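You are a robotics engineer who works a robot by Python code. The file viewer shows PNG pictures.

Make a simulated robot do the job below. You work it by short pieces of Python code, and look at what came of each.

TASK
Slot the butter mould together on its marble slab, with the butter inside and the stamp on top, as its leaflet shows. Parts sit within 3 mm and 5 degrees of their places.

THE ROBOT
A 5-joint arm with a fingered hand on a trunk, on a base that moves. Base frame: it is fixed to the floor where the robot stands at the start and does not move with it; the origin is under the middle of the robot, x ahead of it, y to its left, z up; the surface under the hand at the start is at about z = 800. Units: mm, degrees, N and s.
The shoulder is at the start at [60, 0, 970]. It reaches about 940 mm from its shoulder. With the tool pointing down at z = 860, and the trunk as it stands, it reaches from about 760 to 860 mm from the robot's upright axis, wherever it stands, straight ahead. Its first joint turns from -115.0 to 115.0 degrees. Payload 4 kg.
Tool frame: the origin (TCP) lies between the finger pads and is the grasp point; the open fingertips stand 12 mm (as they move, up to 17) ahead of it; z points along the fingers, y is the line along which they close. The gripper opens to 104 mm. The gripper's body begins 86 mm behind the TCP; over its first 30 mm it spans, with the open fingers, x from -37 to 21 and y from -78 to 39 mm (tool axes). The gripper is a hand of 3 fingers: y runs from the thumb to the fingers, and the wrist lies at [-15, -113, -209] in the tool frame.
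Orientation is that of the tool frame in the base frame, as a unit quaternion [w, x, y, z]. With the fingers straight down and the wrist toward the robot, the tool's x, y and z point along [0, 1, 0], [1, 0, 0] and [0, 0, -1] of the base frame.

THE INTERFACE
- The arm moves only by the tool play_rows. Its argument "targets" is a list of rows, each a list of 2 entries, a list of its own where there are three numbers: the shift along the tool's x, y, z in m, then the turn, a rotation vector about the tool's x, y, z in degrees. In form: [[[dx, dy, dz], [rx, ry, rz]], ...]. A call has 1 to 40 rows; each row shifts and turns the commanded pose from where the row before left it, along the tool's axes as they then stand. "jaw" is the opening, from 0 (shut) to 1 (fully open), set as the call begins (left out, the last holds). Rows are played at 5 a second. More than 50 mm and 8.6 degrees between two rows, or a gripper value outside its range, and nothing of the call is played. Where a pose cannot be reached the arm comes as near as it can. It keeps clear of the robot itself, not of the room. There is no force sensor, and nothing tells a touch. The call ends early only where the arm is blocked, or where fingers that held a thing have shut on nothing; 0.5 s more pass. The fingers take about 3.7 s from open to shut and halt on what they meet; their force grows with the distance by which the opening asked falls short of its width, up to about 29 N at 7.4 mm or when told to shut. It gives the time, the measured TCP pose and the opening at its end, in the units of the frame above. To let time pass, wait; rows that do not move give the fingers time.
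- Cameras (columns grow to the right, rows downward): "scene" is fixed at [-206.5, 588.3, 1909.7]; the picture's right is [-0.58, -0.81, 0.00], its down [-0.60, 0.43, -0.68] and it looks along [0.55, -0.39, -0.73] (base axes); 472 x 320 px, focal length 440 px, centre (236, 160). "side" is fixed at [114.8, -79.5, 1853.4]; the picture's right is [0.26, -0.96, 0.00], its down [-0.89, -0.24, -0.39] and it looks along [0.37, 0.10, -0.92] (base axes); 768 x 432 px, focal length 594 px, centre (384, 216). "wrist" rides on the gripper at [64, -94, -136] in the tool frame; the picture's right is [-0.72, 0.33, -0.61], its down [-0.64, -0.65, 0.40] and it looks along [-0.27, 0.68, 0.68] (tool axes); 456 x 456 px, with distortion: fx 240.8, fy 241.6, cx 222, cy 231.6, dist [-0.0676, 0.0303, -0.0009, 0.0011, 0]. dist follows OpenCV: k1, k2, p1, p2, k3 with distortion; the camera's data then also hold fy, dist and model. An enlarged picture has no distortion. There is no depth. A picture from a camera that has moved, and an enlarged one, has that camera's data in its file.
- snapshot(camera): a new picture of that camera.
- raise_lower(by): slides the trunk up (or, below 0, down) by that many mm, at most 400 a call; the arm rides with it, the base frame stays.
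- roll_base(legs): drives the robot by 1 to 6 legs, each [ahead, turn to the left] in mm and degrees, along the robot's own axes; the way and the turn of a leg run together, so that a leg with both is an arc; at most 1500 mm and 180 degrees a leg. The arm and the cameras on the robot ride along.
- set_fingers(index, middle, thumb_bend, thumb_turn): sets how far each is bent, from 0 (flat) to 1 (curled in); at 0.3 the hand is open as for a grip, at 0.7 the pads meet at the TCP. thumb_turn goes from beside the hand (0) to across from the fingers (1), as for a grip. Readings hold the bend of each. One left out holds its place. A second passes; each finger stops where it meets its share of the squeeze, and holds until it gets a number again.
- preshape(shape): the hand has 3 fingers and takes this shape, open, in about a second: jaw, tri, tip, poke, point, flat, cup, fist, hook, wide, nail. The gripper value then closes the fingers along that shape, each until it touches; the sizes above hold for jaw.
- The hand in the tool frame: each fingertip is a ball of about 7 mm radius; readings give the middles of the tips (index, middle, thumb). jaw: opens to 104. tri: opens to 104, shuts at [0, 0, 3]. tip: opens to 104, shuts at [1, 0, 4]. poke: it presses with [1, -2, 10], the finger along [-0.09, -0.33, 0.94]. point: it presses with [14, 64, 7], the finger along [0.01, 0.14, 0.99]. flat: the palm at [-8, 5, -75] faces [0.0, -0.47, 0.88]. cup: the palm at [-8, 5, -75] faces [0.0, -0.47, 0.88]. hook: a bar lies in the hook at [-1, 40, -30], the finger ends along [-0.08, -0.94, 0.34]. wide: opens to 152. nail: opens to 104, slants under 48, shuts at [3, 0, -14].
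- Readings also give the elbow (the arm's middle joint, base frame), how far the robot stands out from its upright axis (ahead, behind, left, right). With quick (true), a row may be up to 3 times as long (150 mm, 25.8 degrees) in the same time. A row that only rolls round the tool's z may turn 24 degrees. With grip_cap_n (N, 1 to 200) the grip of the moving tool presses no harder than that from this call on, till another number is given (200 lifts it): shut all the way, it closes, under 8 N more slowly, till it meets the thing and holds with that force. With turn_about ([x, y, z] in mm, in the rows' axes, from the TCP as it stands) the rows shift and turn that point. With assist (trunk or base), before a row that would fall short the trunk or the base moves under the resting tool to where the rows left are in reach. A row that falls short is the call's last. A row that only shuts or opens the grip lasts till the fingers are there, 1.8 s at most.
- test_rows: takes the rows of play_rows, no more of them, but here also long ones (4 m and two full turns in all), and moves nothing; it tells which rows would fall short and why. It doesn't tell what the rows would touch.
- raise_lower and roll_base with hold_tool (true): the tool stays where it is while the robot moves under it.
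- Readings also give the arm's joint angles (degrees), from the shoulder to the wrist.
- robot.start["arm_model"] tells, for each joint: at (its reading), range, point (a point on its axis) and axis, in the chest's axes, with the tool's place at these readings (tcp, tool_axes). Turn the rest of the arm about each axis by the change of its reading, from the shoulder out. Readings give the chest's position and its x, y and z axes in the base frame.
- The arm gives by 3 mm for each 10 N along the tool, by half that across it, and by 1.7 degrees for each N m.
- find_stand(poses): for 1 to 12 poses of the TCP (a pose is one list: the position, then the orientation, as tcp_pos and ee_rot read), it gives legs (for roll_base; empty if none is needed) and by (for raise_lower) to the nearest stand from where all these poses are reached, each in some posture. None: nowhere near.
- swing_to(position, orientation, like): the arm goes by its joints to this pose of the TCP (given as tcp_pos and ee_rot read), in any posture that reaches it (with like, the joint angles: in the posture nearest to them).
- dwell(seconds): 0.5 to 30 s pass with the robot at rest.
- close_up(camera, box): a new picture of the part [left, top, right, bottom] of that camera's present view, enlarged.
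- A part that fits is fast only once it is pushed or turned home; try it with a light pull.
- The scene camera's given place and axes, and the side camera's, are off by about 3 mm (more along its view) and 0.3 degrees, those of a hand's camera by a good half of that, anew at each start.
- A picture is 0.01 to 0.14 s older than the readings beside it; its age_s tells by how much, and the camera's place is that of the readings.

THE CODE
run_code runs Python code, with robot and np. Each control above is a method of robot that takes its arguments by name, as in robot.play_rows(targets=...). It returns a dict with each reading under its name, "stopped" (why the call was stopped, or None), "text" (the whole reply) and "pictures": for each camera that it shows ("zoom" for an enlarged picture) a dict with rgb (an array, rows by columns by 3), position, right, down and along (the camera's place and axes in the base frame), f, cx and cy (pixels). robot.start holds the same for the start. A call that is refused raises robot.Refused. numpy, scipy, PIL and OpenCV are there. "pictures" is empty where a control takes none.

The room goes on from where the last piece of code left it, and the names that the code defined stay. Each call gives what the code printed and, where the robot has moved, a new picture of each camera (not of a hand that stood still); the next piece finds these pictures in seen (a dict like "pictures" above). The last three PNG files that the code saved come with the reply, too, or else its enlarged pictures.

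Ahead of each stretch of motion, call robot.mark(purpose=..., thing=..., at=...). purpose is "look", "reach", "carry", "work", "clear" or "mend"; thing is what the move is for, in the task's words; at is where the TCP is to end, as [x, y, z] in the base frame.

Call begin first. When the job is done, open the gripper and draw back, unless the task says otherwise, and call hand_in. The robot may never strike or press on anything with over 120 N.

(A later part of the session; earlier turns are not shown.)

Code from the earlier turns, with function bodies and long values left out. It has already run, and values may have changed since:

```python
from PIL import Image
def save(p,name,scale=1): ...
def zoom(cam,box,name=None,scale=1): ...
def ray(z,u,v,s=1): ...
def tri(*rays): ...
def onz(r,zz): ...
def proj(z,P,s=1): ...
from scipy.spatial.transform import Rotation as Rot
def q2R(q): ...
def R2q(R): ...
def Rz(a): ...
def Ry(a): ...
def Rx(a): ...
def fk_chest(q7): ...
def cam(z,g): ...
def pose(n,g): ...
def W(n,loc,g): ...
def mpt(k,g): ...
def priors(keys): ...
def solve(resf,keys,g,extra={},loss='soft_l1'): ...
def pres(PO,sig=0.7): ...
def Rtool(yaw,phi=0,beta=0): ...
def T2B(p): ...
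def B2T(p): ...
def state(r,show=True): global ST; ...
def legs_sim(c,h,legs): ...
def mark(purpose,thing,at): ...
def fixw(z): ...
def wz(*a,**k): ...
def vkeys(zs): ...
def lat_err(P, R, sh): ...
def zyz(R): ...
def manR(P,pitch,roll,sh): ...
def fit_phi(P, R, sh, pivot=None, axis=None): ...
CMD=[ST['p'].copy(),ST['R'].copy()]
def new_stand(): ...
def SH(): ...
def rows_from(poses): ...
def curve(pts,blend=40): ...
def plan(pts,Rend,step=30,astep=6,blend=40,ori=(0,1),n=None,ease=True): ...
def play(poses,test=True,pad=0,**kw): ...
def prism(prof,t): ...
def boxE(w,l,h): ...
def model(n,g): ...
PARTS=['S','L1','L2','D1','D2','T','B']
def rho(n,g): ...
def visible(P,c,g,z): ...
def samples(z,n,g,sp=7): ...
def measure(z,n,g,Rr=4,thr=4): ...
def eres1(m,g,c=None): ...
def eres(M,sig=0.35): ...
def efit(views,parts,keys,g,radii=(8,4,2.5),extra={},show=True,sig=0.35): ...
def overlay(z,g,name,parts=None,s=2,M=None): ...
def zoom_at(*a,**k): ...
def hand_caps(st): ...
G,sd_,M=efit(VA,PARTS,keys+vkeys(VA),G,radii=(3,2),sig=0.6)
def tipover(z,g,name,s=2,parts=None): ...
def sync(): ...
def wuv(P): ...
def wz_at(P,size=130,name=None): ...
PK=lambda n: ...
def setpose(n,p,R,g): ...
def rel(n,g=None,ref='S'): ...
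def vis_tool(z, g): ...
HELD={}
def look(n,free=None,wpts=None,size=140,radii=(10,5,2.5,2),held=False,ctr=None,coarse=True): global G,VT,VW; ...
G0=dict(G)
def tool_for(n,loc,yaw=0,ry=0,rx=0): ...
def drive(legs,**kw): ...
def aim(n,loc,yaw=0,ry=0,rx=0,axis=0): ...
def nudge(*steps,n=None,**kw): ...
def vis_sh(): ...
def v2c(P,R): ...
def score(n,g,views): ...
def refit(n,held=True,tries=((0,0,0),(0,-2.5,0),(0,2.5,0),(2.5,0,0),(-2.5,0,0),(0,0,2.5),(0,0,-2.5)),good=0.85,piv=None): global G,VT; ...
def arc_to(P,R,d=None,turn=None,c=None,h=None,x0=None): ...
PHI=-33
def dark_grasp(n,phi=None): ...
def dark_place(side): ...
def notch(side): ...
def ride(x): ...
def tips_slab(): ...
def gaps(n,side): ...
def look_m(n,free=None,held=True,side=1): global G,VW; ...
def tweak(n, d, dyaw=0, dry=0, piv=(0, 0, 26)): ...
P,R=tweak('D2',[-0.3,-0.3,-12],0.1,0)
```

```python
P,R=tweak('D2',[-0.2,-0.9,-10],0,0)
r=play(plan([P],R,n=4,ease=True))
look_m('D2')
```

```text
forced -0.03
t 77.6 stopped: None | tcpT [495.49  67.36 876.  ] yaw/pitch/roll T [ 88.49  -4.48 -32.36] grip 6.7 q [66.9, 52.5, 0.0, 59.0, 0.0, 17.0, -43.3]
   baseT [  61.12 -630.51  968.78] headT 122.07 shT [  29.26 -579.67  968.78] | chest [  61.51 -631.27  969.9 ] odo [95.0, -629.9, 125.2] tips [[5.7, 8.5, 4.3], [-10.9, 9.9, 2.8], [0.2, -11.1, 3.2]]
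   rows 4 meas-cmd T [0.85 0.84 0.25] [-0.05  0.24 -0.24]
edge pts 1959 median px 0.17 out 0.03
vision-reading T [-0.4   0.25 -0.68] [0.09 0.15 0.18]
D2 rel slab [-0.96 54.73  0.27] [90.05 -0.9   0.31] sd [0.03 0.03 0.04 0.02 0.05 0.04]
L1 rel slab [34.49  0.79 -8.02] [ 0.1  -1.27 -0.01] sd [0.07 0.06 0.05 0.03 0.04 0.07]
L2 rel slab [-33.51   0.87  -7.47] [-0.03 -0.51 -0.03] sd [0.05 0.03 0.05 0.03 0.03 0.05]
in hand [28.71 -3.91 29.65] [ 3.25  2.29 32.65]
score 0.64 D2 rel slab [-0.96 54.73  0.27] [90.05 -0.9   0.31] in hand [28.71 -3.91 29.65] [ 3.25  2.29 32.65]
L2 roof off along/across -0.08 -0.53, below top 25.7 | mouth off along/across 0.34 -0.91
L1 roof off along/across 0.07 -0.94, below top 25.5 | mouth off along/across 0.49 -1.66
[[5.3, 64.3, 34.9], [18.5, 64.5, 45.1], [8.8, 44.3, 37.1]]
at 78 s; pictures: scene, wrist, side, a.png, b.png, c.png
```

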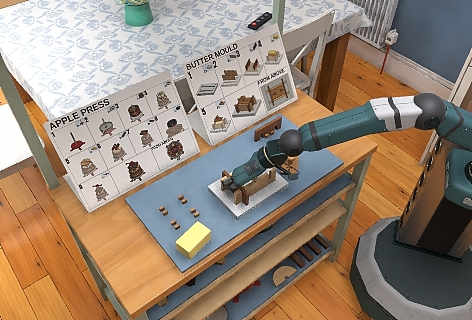

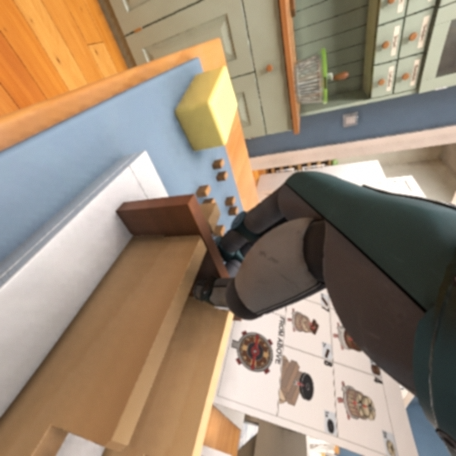

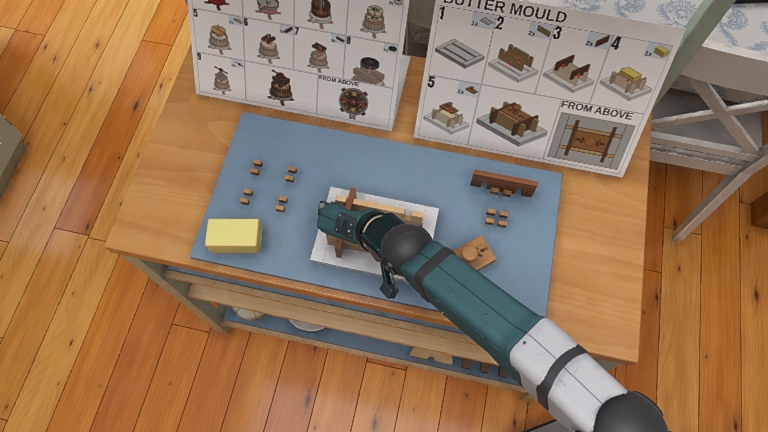

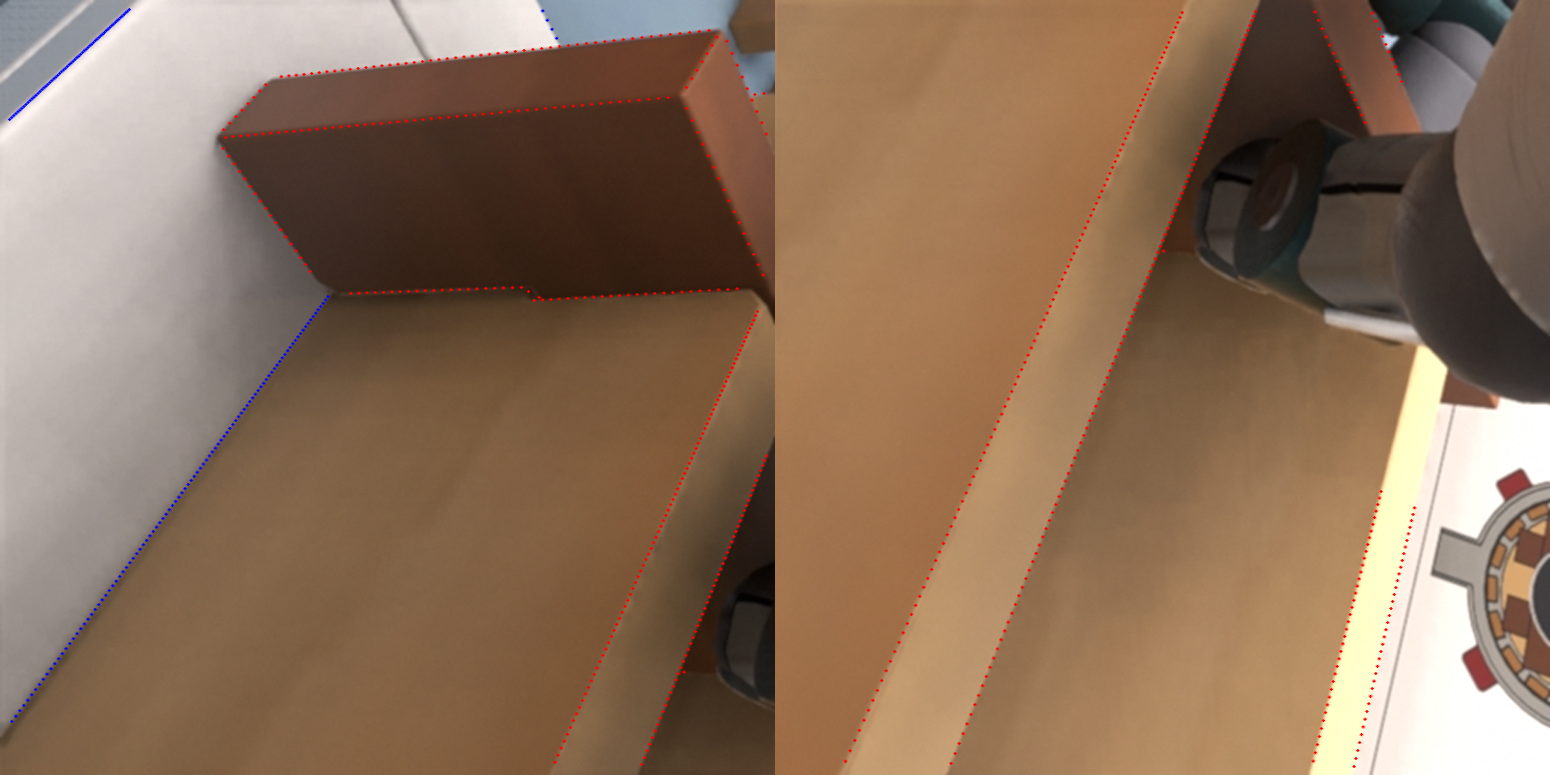

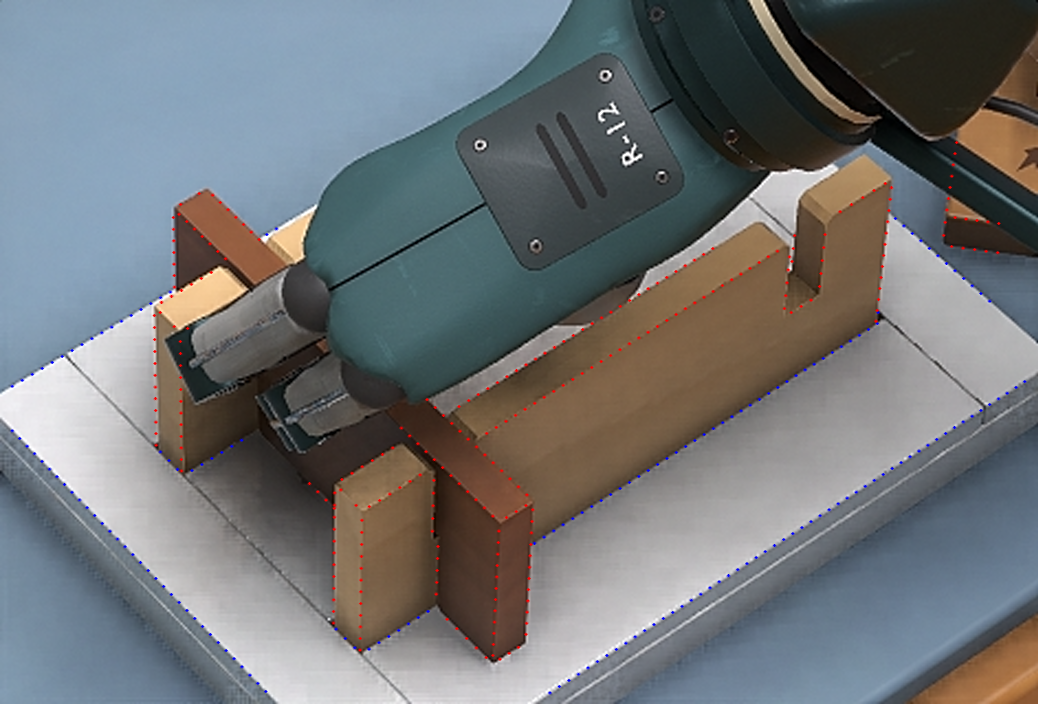

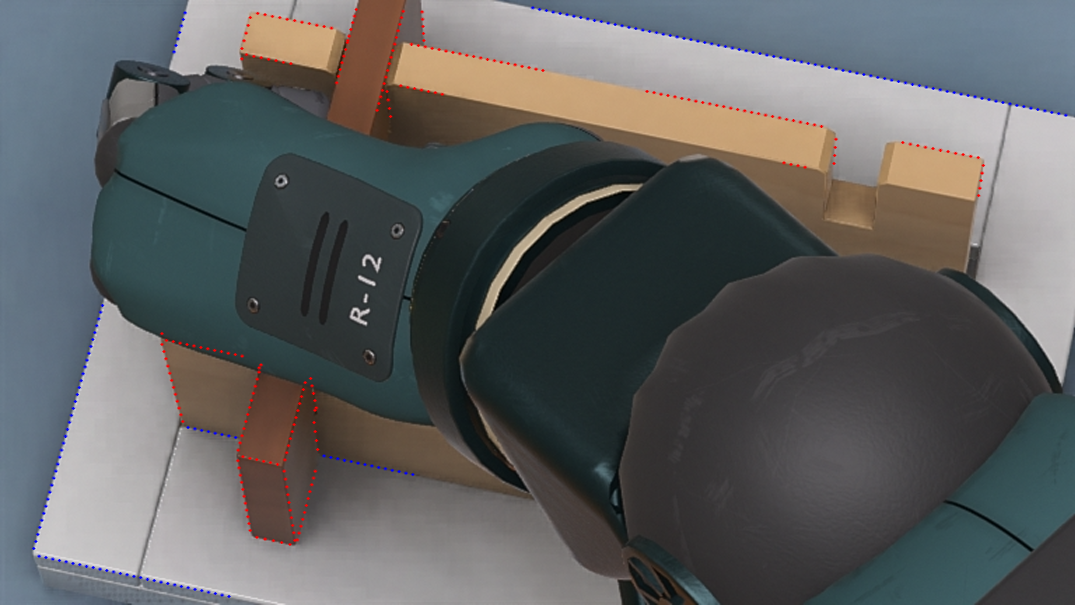

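```python
mark('clear','left dark end board',CMD[0]+[0,0,55])
r=play([],test=False,pad=1,jaw=0.29)
def dark_grasp(n,phi=None): return W(n,[0.4,-6.5,G['DH']-9.5],G),Rtool(G[n+'a'],PHI if phi is None else phi)
Pg,Rg=dark_grasp('D1')
x,c,h=arc_to(Pg,Rg,d=612,x0=[800,-60])
_=arc_to(*dark_place(-1),d=630,c=c,h=h,x0=[-800,60])
# the arm posture to ride in: that of the next grasp, drawn in by 60 mm
az=np.radians(lat_err(Pg,Rg,np.zeros(2))[1]); Pr=Pg-60*np.array([np.cos(az),np.sin(az),0]); Pr[2]=925
c0=SH()-Rz(ST['h'])@[60,0,0]; Q=Rz(ST['h']-h); Pn=c0+Q@(Pr-[*c,c0[2]]); Rn=Q@Rg; print(B2T(Pn))
r=play(plan([CMD[0]+[0,0,55],Pn],Rn,step=34,astep=4,blend=22,ori=(.1,1)))
ride(x)
```

```text
t 78.8 stopped: None | tcpT [494.87  66.99 874.7 ] yaw/pitch/roll T [ 88.49  -4.48 -32.36] grip 30.0 q [66.9, 52.6, 0.0, 59.1, 0.0, 16.9, -43.3]
   baseT [  60.69 -630.61  969.47] headT 122.07 shT [  28.83 -579.77  969.47] | chest [  61.51 -631.27  969.9 ] odo [95.0, -629.9, 125.2] tips [[6.0, 22.1, 3.7], [-11.0, 21.7, 3.5], [-0.2, -23.2, 2.7]]
   rows 1 meas-cmd T [ 0.23  0.47 -1.05] [-0.05  0.24 -0.24]
leg [861.62 -56.16] baseT [  3.32 194.77] headT 65.9 j1 101.6 d 612 clearance 49 umin -73 e -0.0
leg [-947.5    54.87] baseT [  56.52 -715.38] headT 120.8 j1 66.5 d 630 clearance 75 umin -83 e -0.0
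[ 693.51 -348.76  925.  ]
t 83.3 stopped: None | tcpT [ 692.5  -346.45  923.6 ] yaw/pitch/roll T [ 56.6   -0.04 -32.88] grip 30.0 q [101.5, 33.4, 0.0, 83.1, 0.0, 15.5, -47.1]
   baseT [  61.34 -632.39  969.01] headT 122.29 shT [  29.29 -581.67  969.01] | chest [  61.41 -631.36  969.9 ] odo [95.0, -629.9, 125.2] tips [[6.0, 22.1, 3.7], [-11.0, 21.7, 3.5], [-0.2, -23.2, 2.7]]
   rows 20 meas-cmd T [-1.02  2.31 -1.4 ] [0.1  0.08 0.29]
[ 692.5  -346.45  923.6 ] [ 658.86 -321.14  923.6 ] [ 630.8  -289.76  923.6 ] [ 609.38 -253.52  923.6 ] [ 595.44 -213.8   923.6 ] [ 589.5  -172.13  923.6 ]
at 83 s; pictures: scene, wrist, side
```

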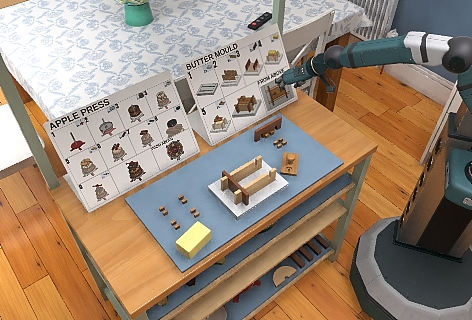

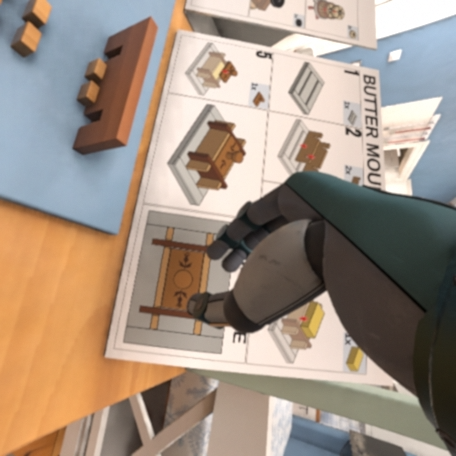

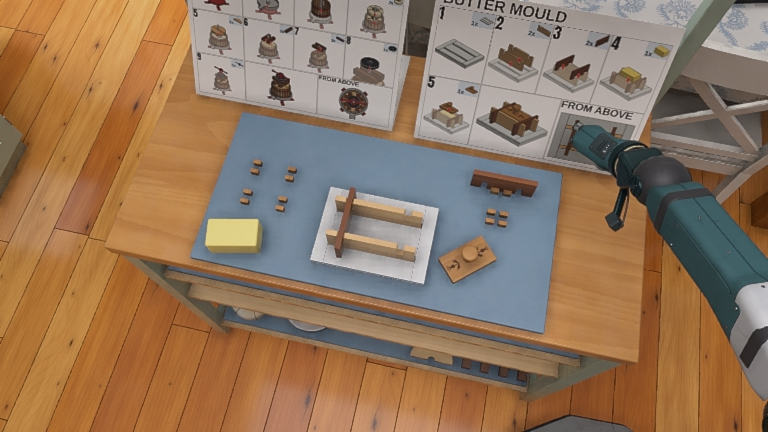

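```python
def survey(free,show=True):
    global G,VS
    VS=[zoom_at('side',W('S',[0,0,35],G)),zoom_at('scene',W('S',[0,25,35],G)),zoom_at('scene',W('S',[0,-25,35],G))]
    ks=sum([PK(f) for f in free],[])
    G,sd,M=efit(VS,PARTS,ks,G,radii=(5,3,2),extra={k:(G[k],5) for k in ks})
    for f in free: print(f,'rel slab',*rel(f),'sd',np.array([sd[k] for k in PK(f)]),'score %.2f'%score(f,G,VS))
    g,_,_=efit(VS,['S'],['Sx','Sy','Sa'],G,radii=(4,2),show=False); print('slab moved',[round(float(g[k]-G0[k]),2) for k in('Sx','Sy','Sa')])
    if show: overlay(VS[0],G,'s1.png',s=1.6); overlay(VS[1],G,'s2.png',s=2.4)
survey(['L1','L2','D2'])
mark('reach','far dark end board of the butter mould',Pg)
x,c,h=arc_to(Pg,Rg,d=612,x0=[800,-60])
r=drive([x]); print(lat_err(Pg,Rg,SH()),fit_phi(Pg,Rg,SH())[2])
```

```text
edge pts 1826 median px 0.10 out 0.01
L1 rel slab [33.05  0.69 -7.67] [ 0.07 -0.02  0.01] sd [0.06 0.03 0.06 0.02 0.04 0.07] score 0.92
L2 rel slab [-33.94   0.67  -7.63] [ 0.05 -0.04 -0.02] sd [0.06 0.03 0.06 0.02 0.04 0.06] score 0.92
D2 rel slab [-0.98 54.59  0.62] [90.01  0.07 -0.01] sd [0.04 0.02 0.03 0.02 0.04 0.03] score 0.83
slab moved [-0.04, 0.0, 0.01]
leg [862.27 -56.56] baseT [  3.16 194.85] headT 65.7 j1 101.4 d 612 clearance 49 umin -74 e -0.0
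t 87.7 stopped: None | tcpT [ 592.65 -190.34  924.2 ] yaw/pitch/roll T [  0.58  -0.14 -33.05] grip 30.0 q [101.5, 33.3, 0.0, 83.2, 0.0, 15.5, -47.1]
   baseT [  3.18 173.   969.23] headT 66.27 shT [ 27.33 227.93 969.23] | chest [  4.68 173.69 970.1 ] odo [-4.1, 174.0, 68.9] tips [[6.0, 22.1, 3.7], [-11.0, 21.7, 3.5], [-0.2, -23.2, 2.7]]
   landed off T [ -0.69 -20.03   0.  ] head 0.53
(17.84113859765582, np.float64(-32.774638417524805), 599.7751150770979) 1.6975746131761358
at 88 s; pictures: scene, wrist, side, s1.png, s2.png
```

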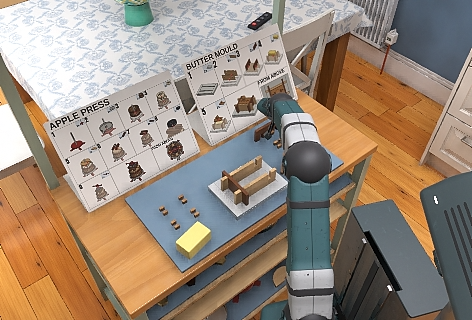

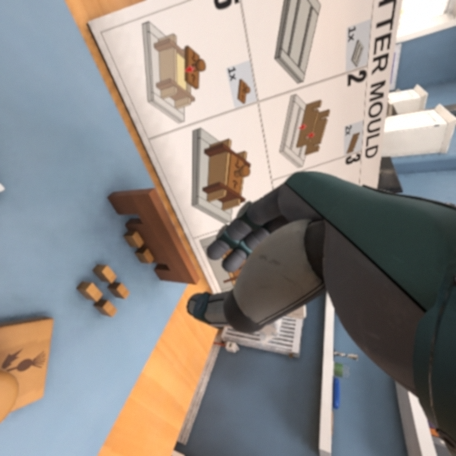

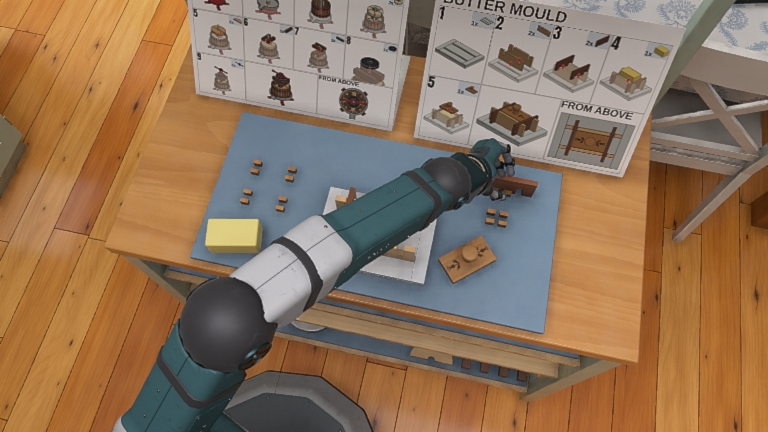

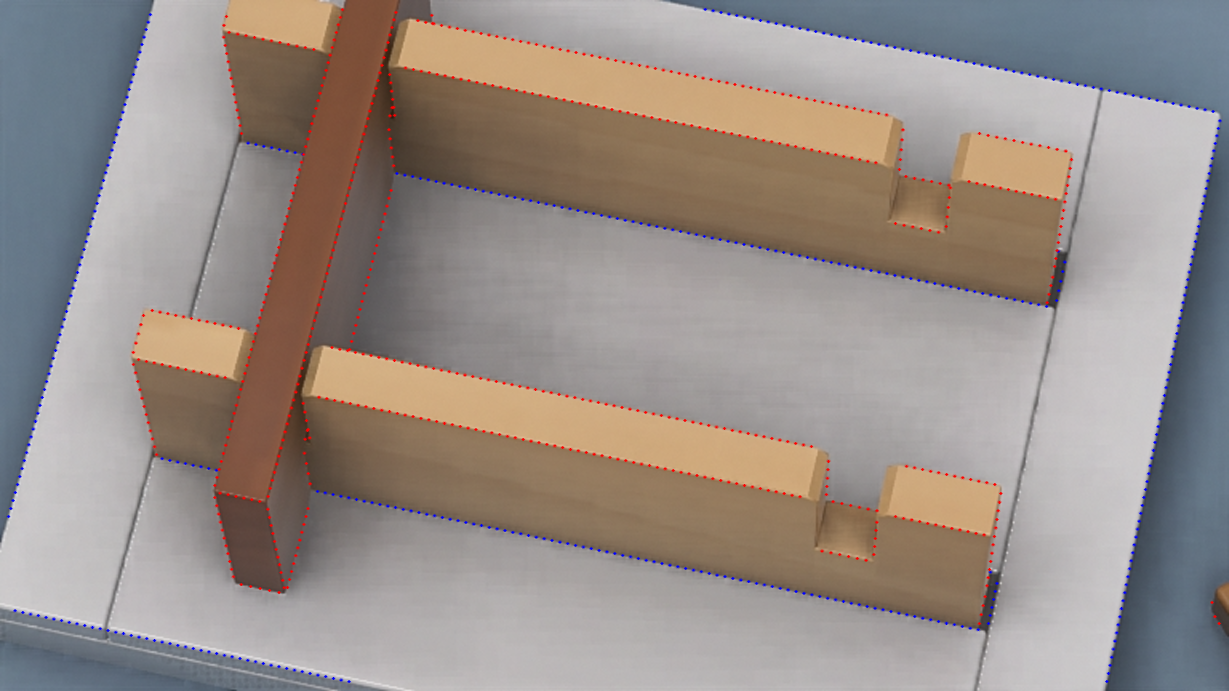

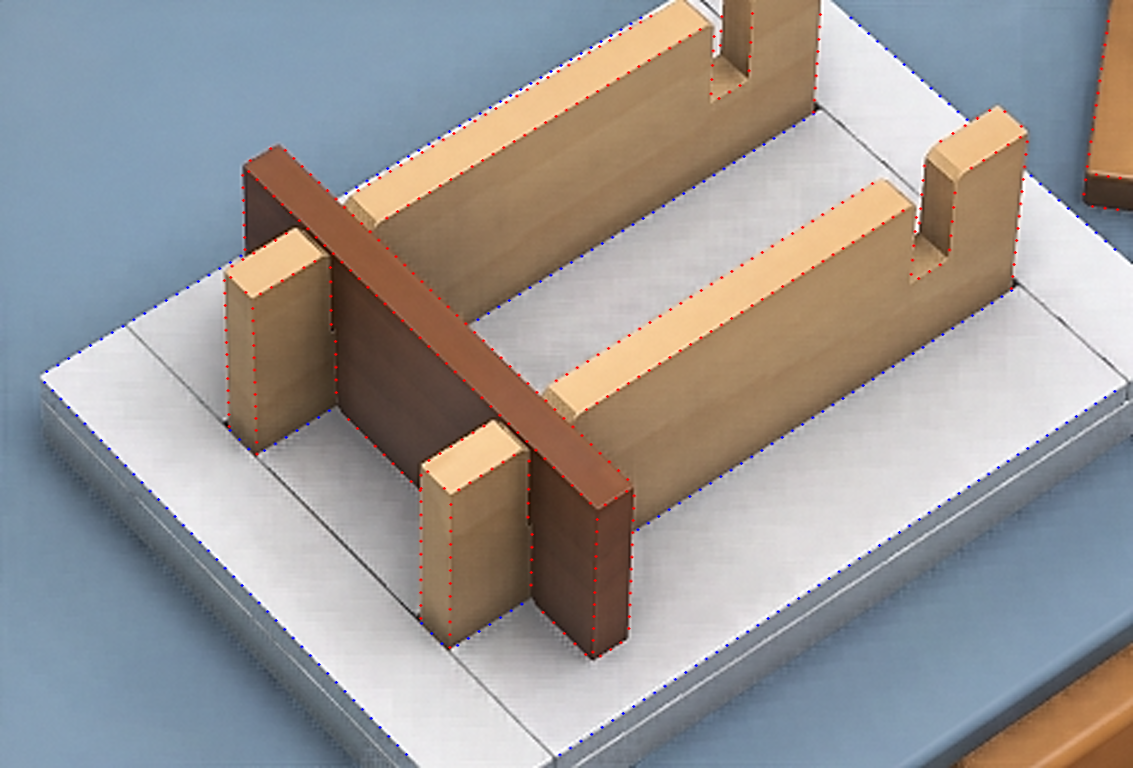

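```python
look('D1',free=[],size=110)
Pg,Rg=dark_grasp('D1'); Pg,Rg,a=fit_phi(Pg,Rg,vis_sh()); print(a)
P,R=v2c(Pg,Rg)
r=play(plan([P+[0,0,45],P+[0,0,12]],R,step=16,blend=18,ori=(0,.7)))
look('D1',free=[],size=110)
print('off grasp T',B2T(VT[0]-Pg))
```

```text
edge pts 590 median px 0.15 out 0.04
vision-reading T [ 0.56 -0.99  0.08] [ 0.12 -0.01  0.06]
in hand [51.   44.48 99.61] [-0.33  0.39 32.93]
1.898888844238171
t 89.4 stopped: None | tcpT [ 637.44 -207.15  867.7 ] yaw/pitch/roll T [  0.33   0.07 -31.2 ] grip 30.0 q [100.5, 45.6, 0.0, 71.2, 0.0, 16.3, -45.3]
   baseT [  1.86 171.81 970.08] headT 66.24 shT [ 26.03 226.73 970.08] | chest [  4.57 173.39 970.1 ] odo [-4.1, 174.0, 68.9] tips [[6.0, 22.1, 3.7], [-11.0, 21.7, 3.5], [-0.2, -23.2, 2.7]]
   rows 7 meas-cmd T [-0.52  0.54  0.63] [0.02 0.06 0.24]
edge pts 417 median px 0.17 out 0.07
vision-reading T [ 1.42 -0.07 -0.96] [ 0.14 -0.06  0.16]
in hand [32.02 -0.71 43.37] [-0.3   0.17 31.06]
off grasp T [ 0.35  1.46 11.6 ]
at 89 s; pictures: scene, wrist, side, a.png, b.png, c.png
```

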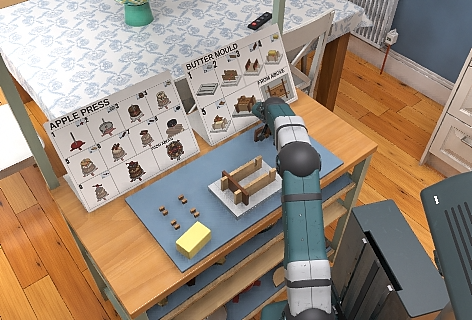

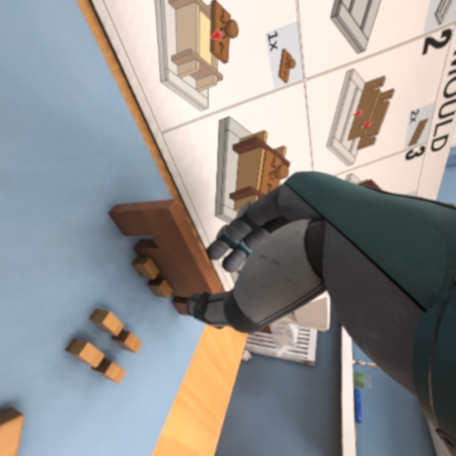

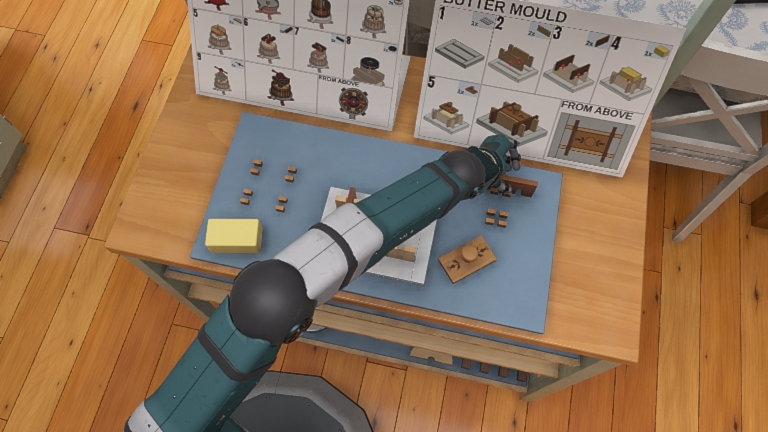

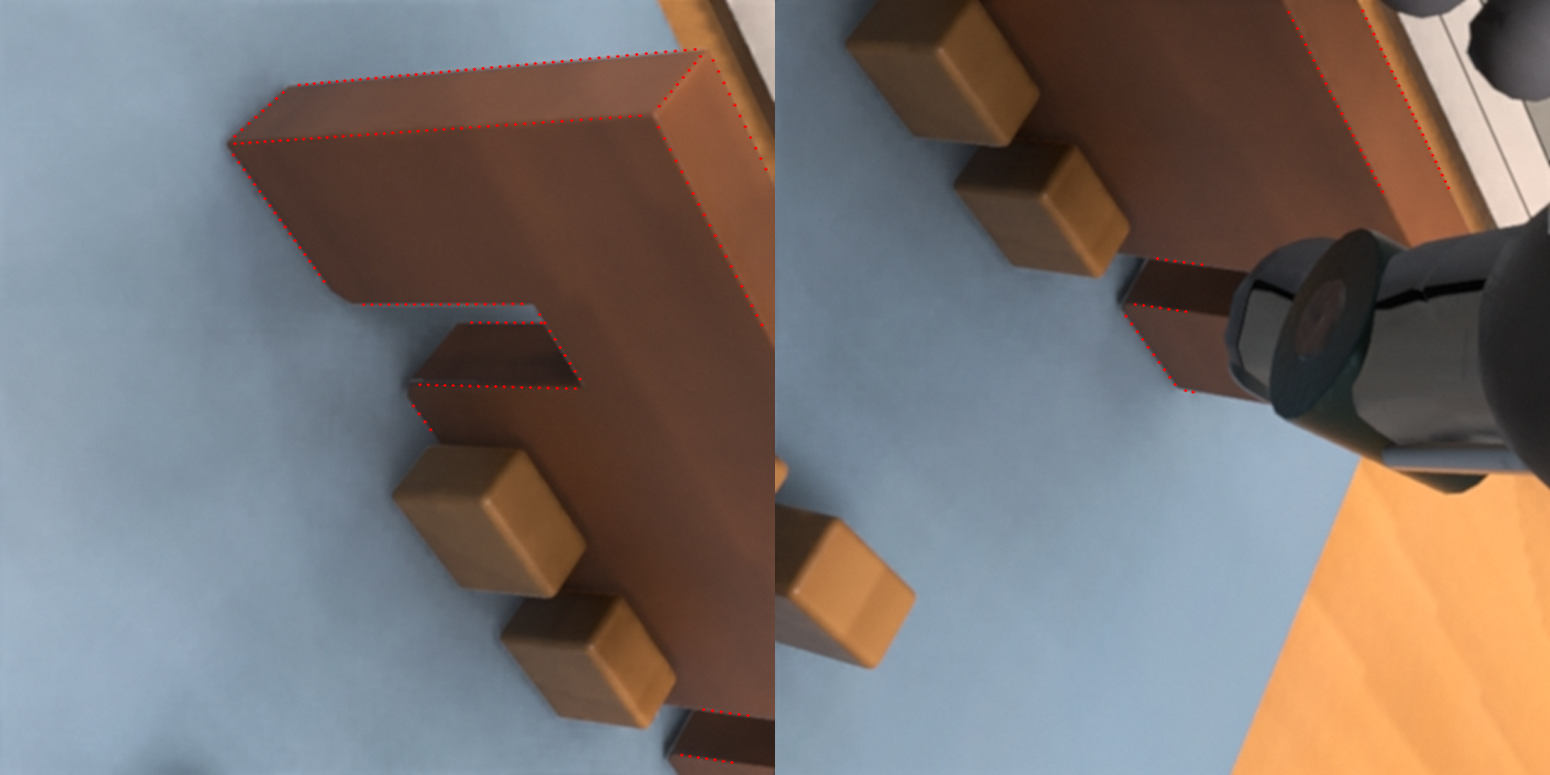

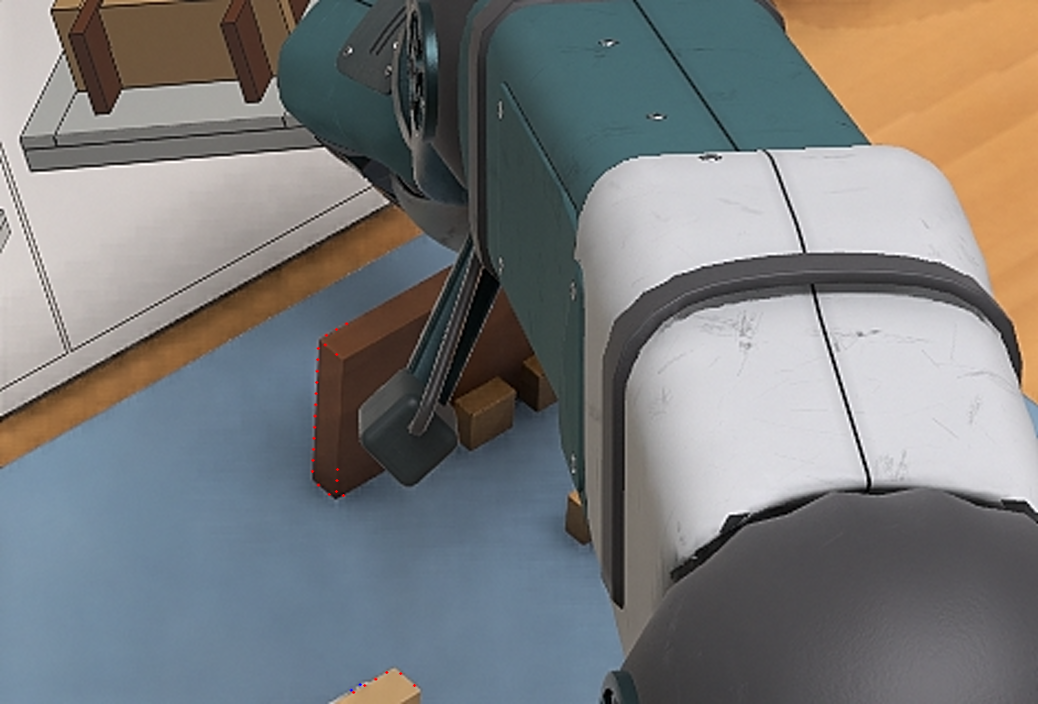

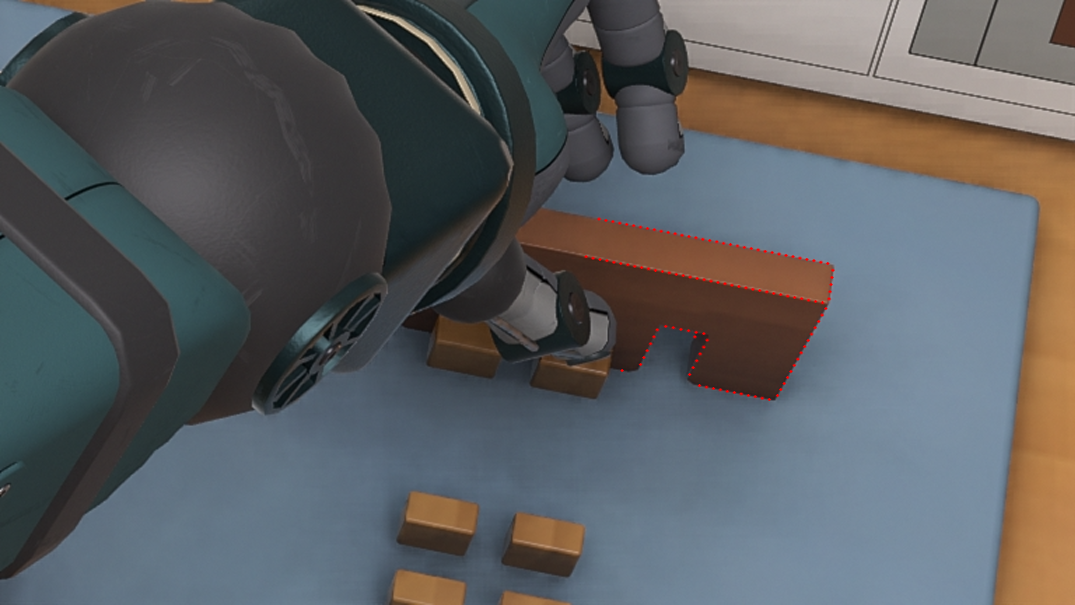

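```python
r=nudge([0,-1,-12.3],n=2)
r=play([],test=False,pad=1,jaw=0.03); print(r['bend'])
look('D1',held=True,size=120); refit('D1',good=.68,piv=[0,-8,40])
mark('carry','far dark end board to the right notches of the sides',dark_place(-1)[0])
r=nudge([0,0,60],[-58,40,42],step=18,ease=True,blend=28)
look('D1',held=True,size=120); refit('D1',good=.68,piv=[0,-8,40])
nx,ny,nz,nyaw,nsp=notch(-1); print(notch(-1))
P,R,pp,Rp=tool_for('D1',[nx,ny,nz-20],yaw=nyaw)
x,c,h=arc_to(P,R,d=630,x0=[-800,60]); ride(x)
```

```text
t 90.3 stopped: None | tcpT [ 637.45 -208.96  852.9 ] yaw/pitch/roll T [  0.15   0.11 -31.28] grip 30.0 q [100.7, 46.7, 0.0, 71.3, 0.0, 15.1, -45.4]
   baseT [  2.67 173.44 967.41] headT 66.20 shT [ 26.89 228.34 967.41] | chest [  4.57 173.39 970.1 ] odo [-4.1, 174.0, 68.9] tips [[6.0, 22.1, 3.7], [-11.0, 21.7, 3.5], [-0.2, -23.2, 2.7]]
   rows 2 meas-cmd T [-0.51 -0.27 -1.87] [-0.05  0.1   0.12]
t 91.8 stopped: None | tcpT [ 638.82 -209.63  854.2 ] yaw/pitch/roll T [  0.1    0.   -31.18] grip 4.9 q [100.7, 46.8, 0.0, 71.3, 0.0, 15.1, -45.4]
   baseT [  4.59 173.3  970.02] headT 66.14 shT [ 28.86 228.17 970.02] | chest [  4.67 173.39 970.1 ] odo [-4.1, 174.0, 68.9] tips [[6.8, 8.6, 3.7], [-11.6, 8.3, 2.5], [-0.1, -10.9, 3.2]]
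   rows 1 meas-cmd T [ 0.86 -0.94 -0.57] [ 0.04 -0.    0.07]
[0.69, 0.69, 0.67, 1.0]
edge pts 403 median px 0.20 out 0.08
vision-reading T [ 0.19 -0.27  0.11] [ 0.04 -0.07  0.3 ]
D1 rel slab [ 149.17 -214.59  -21.21] [ 0.18  0.59 -0.22] sd [0.14 0.05 0.27 0.06 0.08 0.05]
in hand [28.11 -1.67 30.95] [ 0.27  0.61 30.92]
score 0.78 D1 rel slab [ 149.17 -214.59  -21.21] [ 0.18  0.59 -0.22] in hand [28.11 -1.67 30.95] [ 0.27  0.61 30.92]
t 94.3 stopped: None | tcpT [ 580.9  -169.31  955.7 ] yaw/pitch/roll T [  0.13   0.19 -31.35] grip 5.6 q [100.7, 28.3, 0.0, 85.6, 0.0, 19.3, -45.5]
   baseT [  4.74 174.16 970.93] headT 66.11 shT [ 29.04 229.02 970.93] | chest [  4.66 173.29 970.1 ] odo [-4.1, 174.0, 68.9] tips [[5.6, 7.6, 3.9], [-10.3, 10.2, 4.4], [-0.1, -10.9, 3.2]]
   rows 10 meas-cmd T [ 0.94 -0.62 -1.07] [-0.13  0.18  0.09]
edge pts 540 median px 0.13 out 0.05
vision-reading T [ 0.07 -1.22 -0.81] [ 0.14 -0.14  0.2 ]
D1 rel slab [  88.81 -175.88   79.56] [ 1.78  3.75 -1.  ] sd [0.06 0.03 0.14 0.04 0.04 0.03]
in hand [27.4  -4.03 31.15] [ 3.27  2.35 30.23]
score 0.84 D1 rel slab [  88.81 -175.88   79.56] [ 1.78  3.75 -1.  ] in hand [27.4  -4.03 31.15] [ 3.27  2.35 30.23]
(np.float64(-0.4226101951631307), np.float64(-52.80963381964394), np.float64(51.94470491284723), np.float64(89.9847380206604), np.float64(67.03051112062032))
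leg [-955.39   58.35] baseT [  87.48 -737.58] headT 124.5 j1 67.8 d 630 clearance 75 umin -77 e -0.0
[ 580.9  -169.31  955.7 ] [ 579.34 -227.02  955.7 ] [ 589.47 -283.86  955.7 ] [ 610.89 -337.47  955.7 ] [ 642.72 -385.63  955.7 ] [ 683.62 -426.37  955.7 ]
at 94 s; pictures: scene, wrist, side, a.png, b.png, c.png
```

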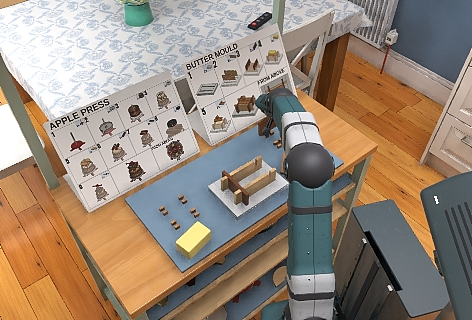

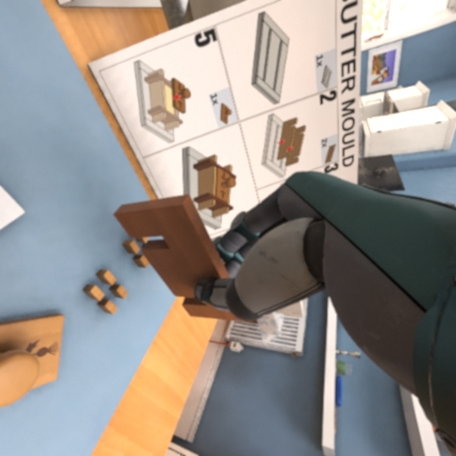

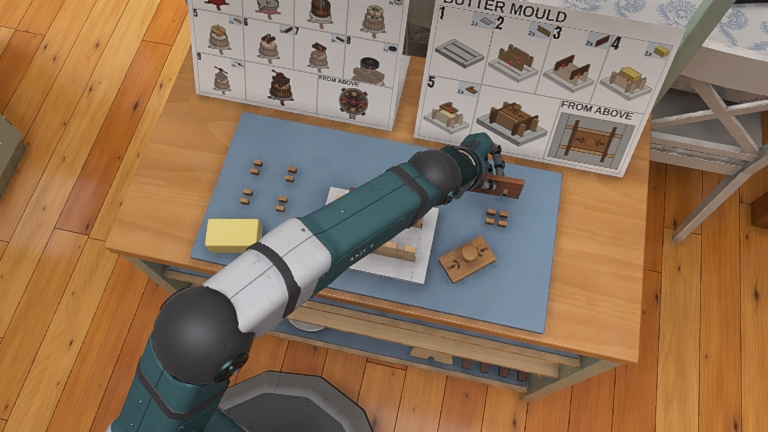

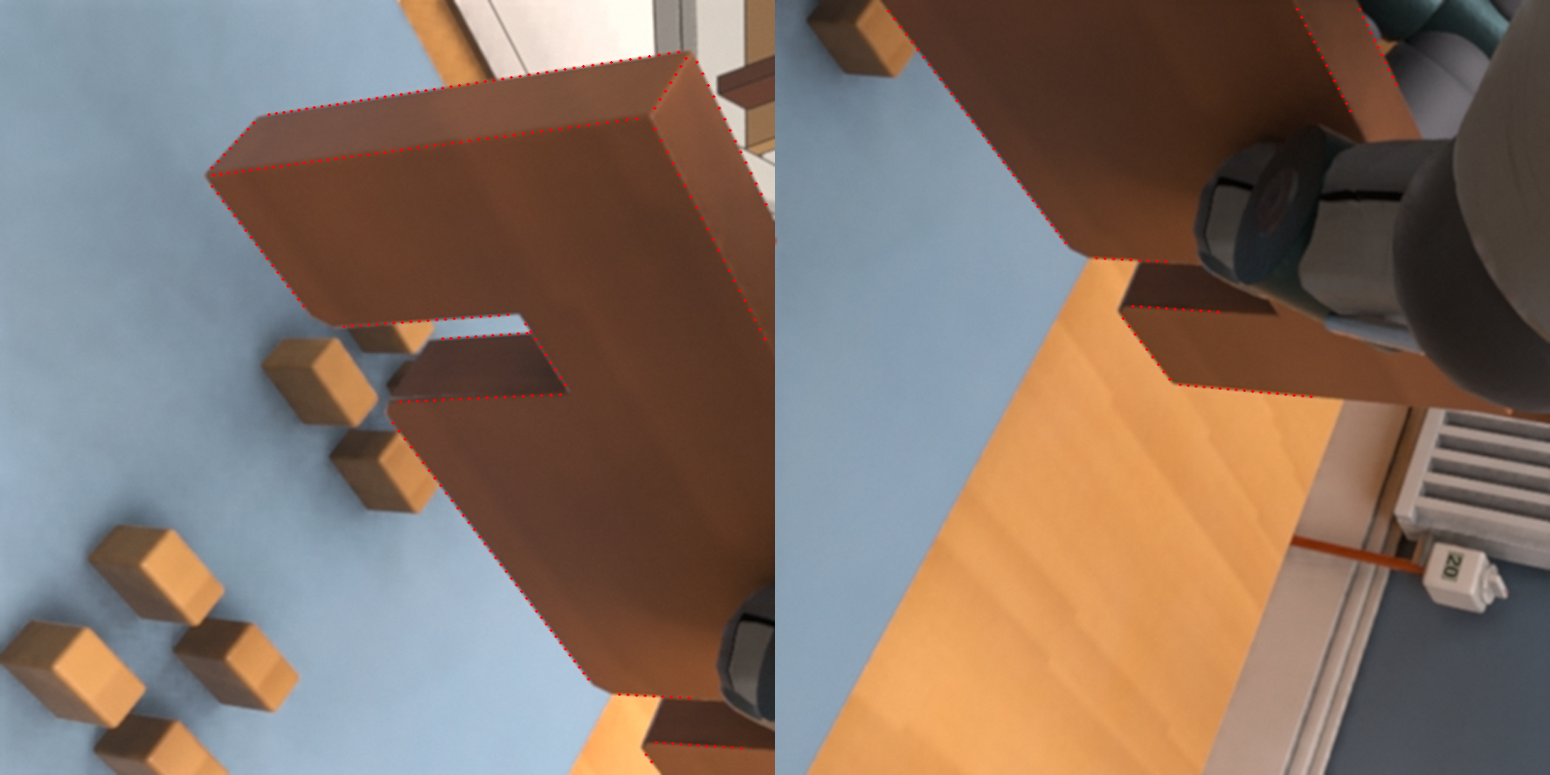

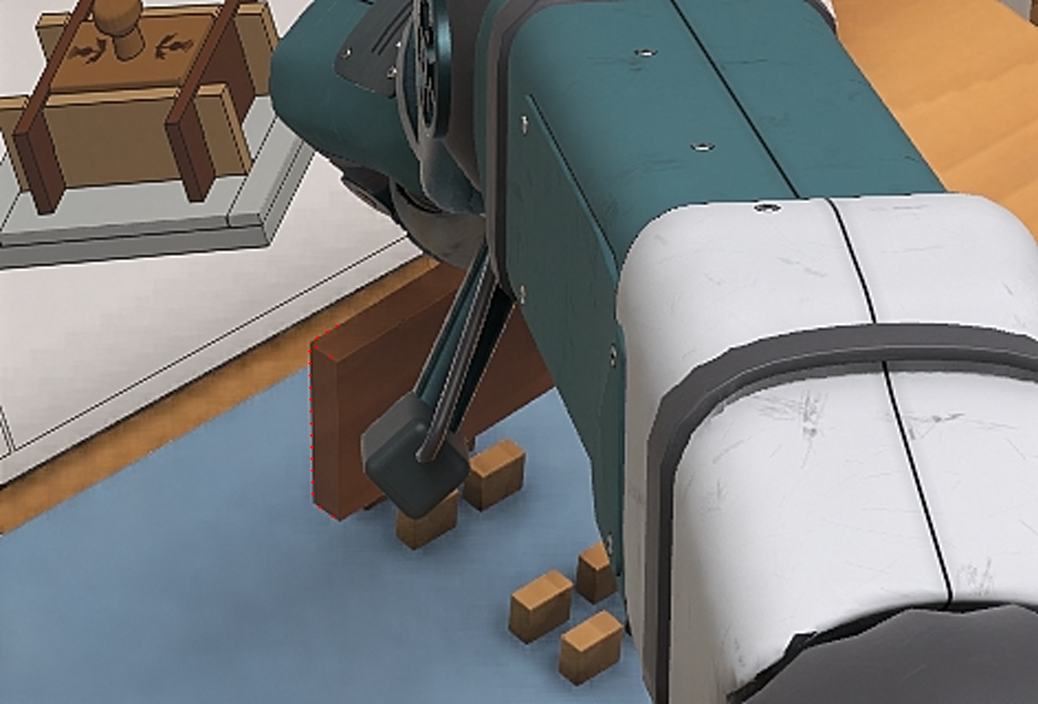

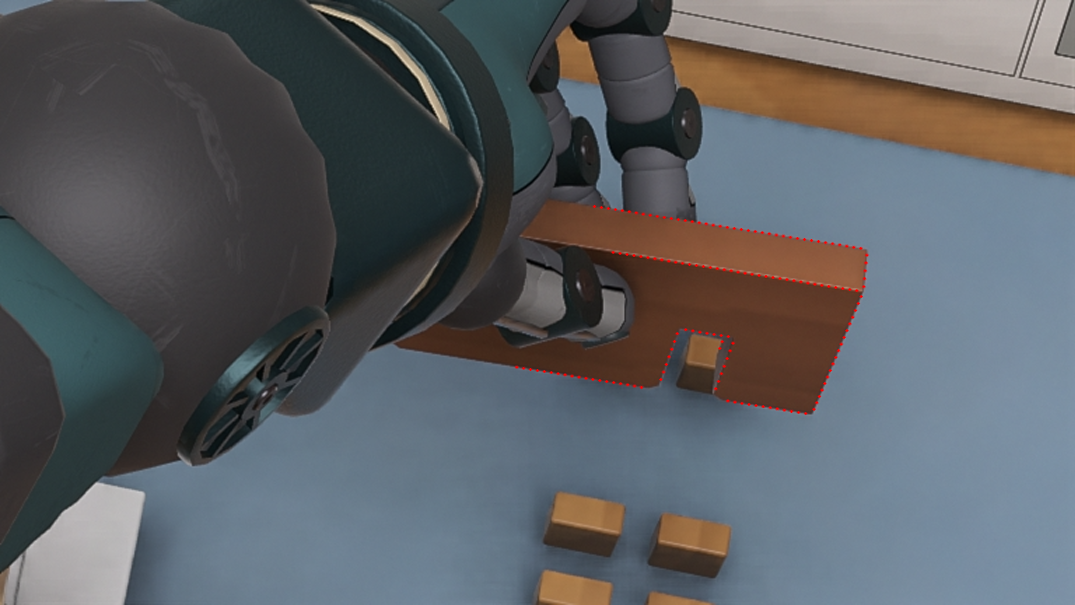

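```python
r=drive([[x[0]*1.015,x[1]*1.004]]); print(lat_err(P,R,SH()))
look('D1',held=True,size=120); refit('D1',good=.68,piv=[0,-8,40])
P,R=aim('D1',[nx,ny,nz+6],yaw=nyaw)
```

```text
t 99.9 stopped: None | tcpT [ 692.15 -413.82  955.7 ] yaw/pitch/roll T [ 61.5    0.04 -31.3 ] grip 5.7 q [100.8, 28.2, 0.0, 85.7, 0.0, 19.2, -45.5]
   baseT [ 114.81 -754.79  970.34] headT 127.57 shT [  78.22 -707.23  970.34] | chest [ 115.13 -753.67  969.4 ] odo [151.2, -747.3, 130.2] tips [[4.7, 7.8, 3.9], [-10.1, 8.2, 4.1], [-0.2, -11.9, 3.8]]
   landed off T [20.36 -6.81  0.  ] head 2.88
(31.137511110204354, np.float64(59.54829718308743), 632.3930377240941)
edge pts 518 median px 0.18 out 0.07
vision-reading T [ 0.94 -0.01 -1.24] [ 0.11 -0.02  0.15]
D1 rel slab [ 196.95 -426.97   79.14] [62.26  3.28 -1.79] sd [0.07 0.04 0.09 0.03 0.05 0.03]
in hand [26.71 -3.86 31.55] [ 2.38  2.47 29.51]
score 0.78 D1 rel slab [ 196.95 -426.97   79.14] [62.26  3.28 -1.79] in hand [26.71 -3.86 31.55] [ 2.38  2.47 29.51]
   forced turn about part axis 0 1.66
at 100 s; pictures: scene, wrist, side, a.png, b.png, c.png
```

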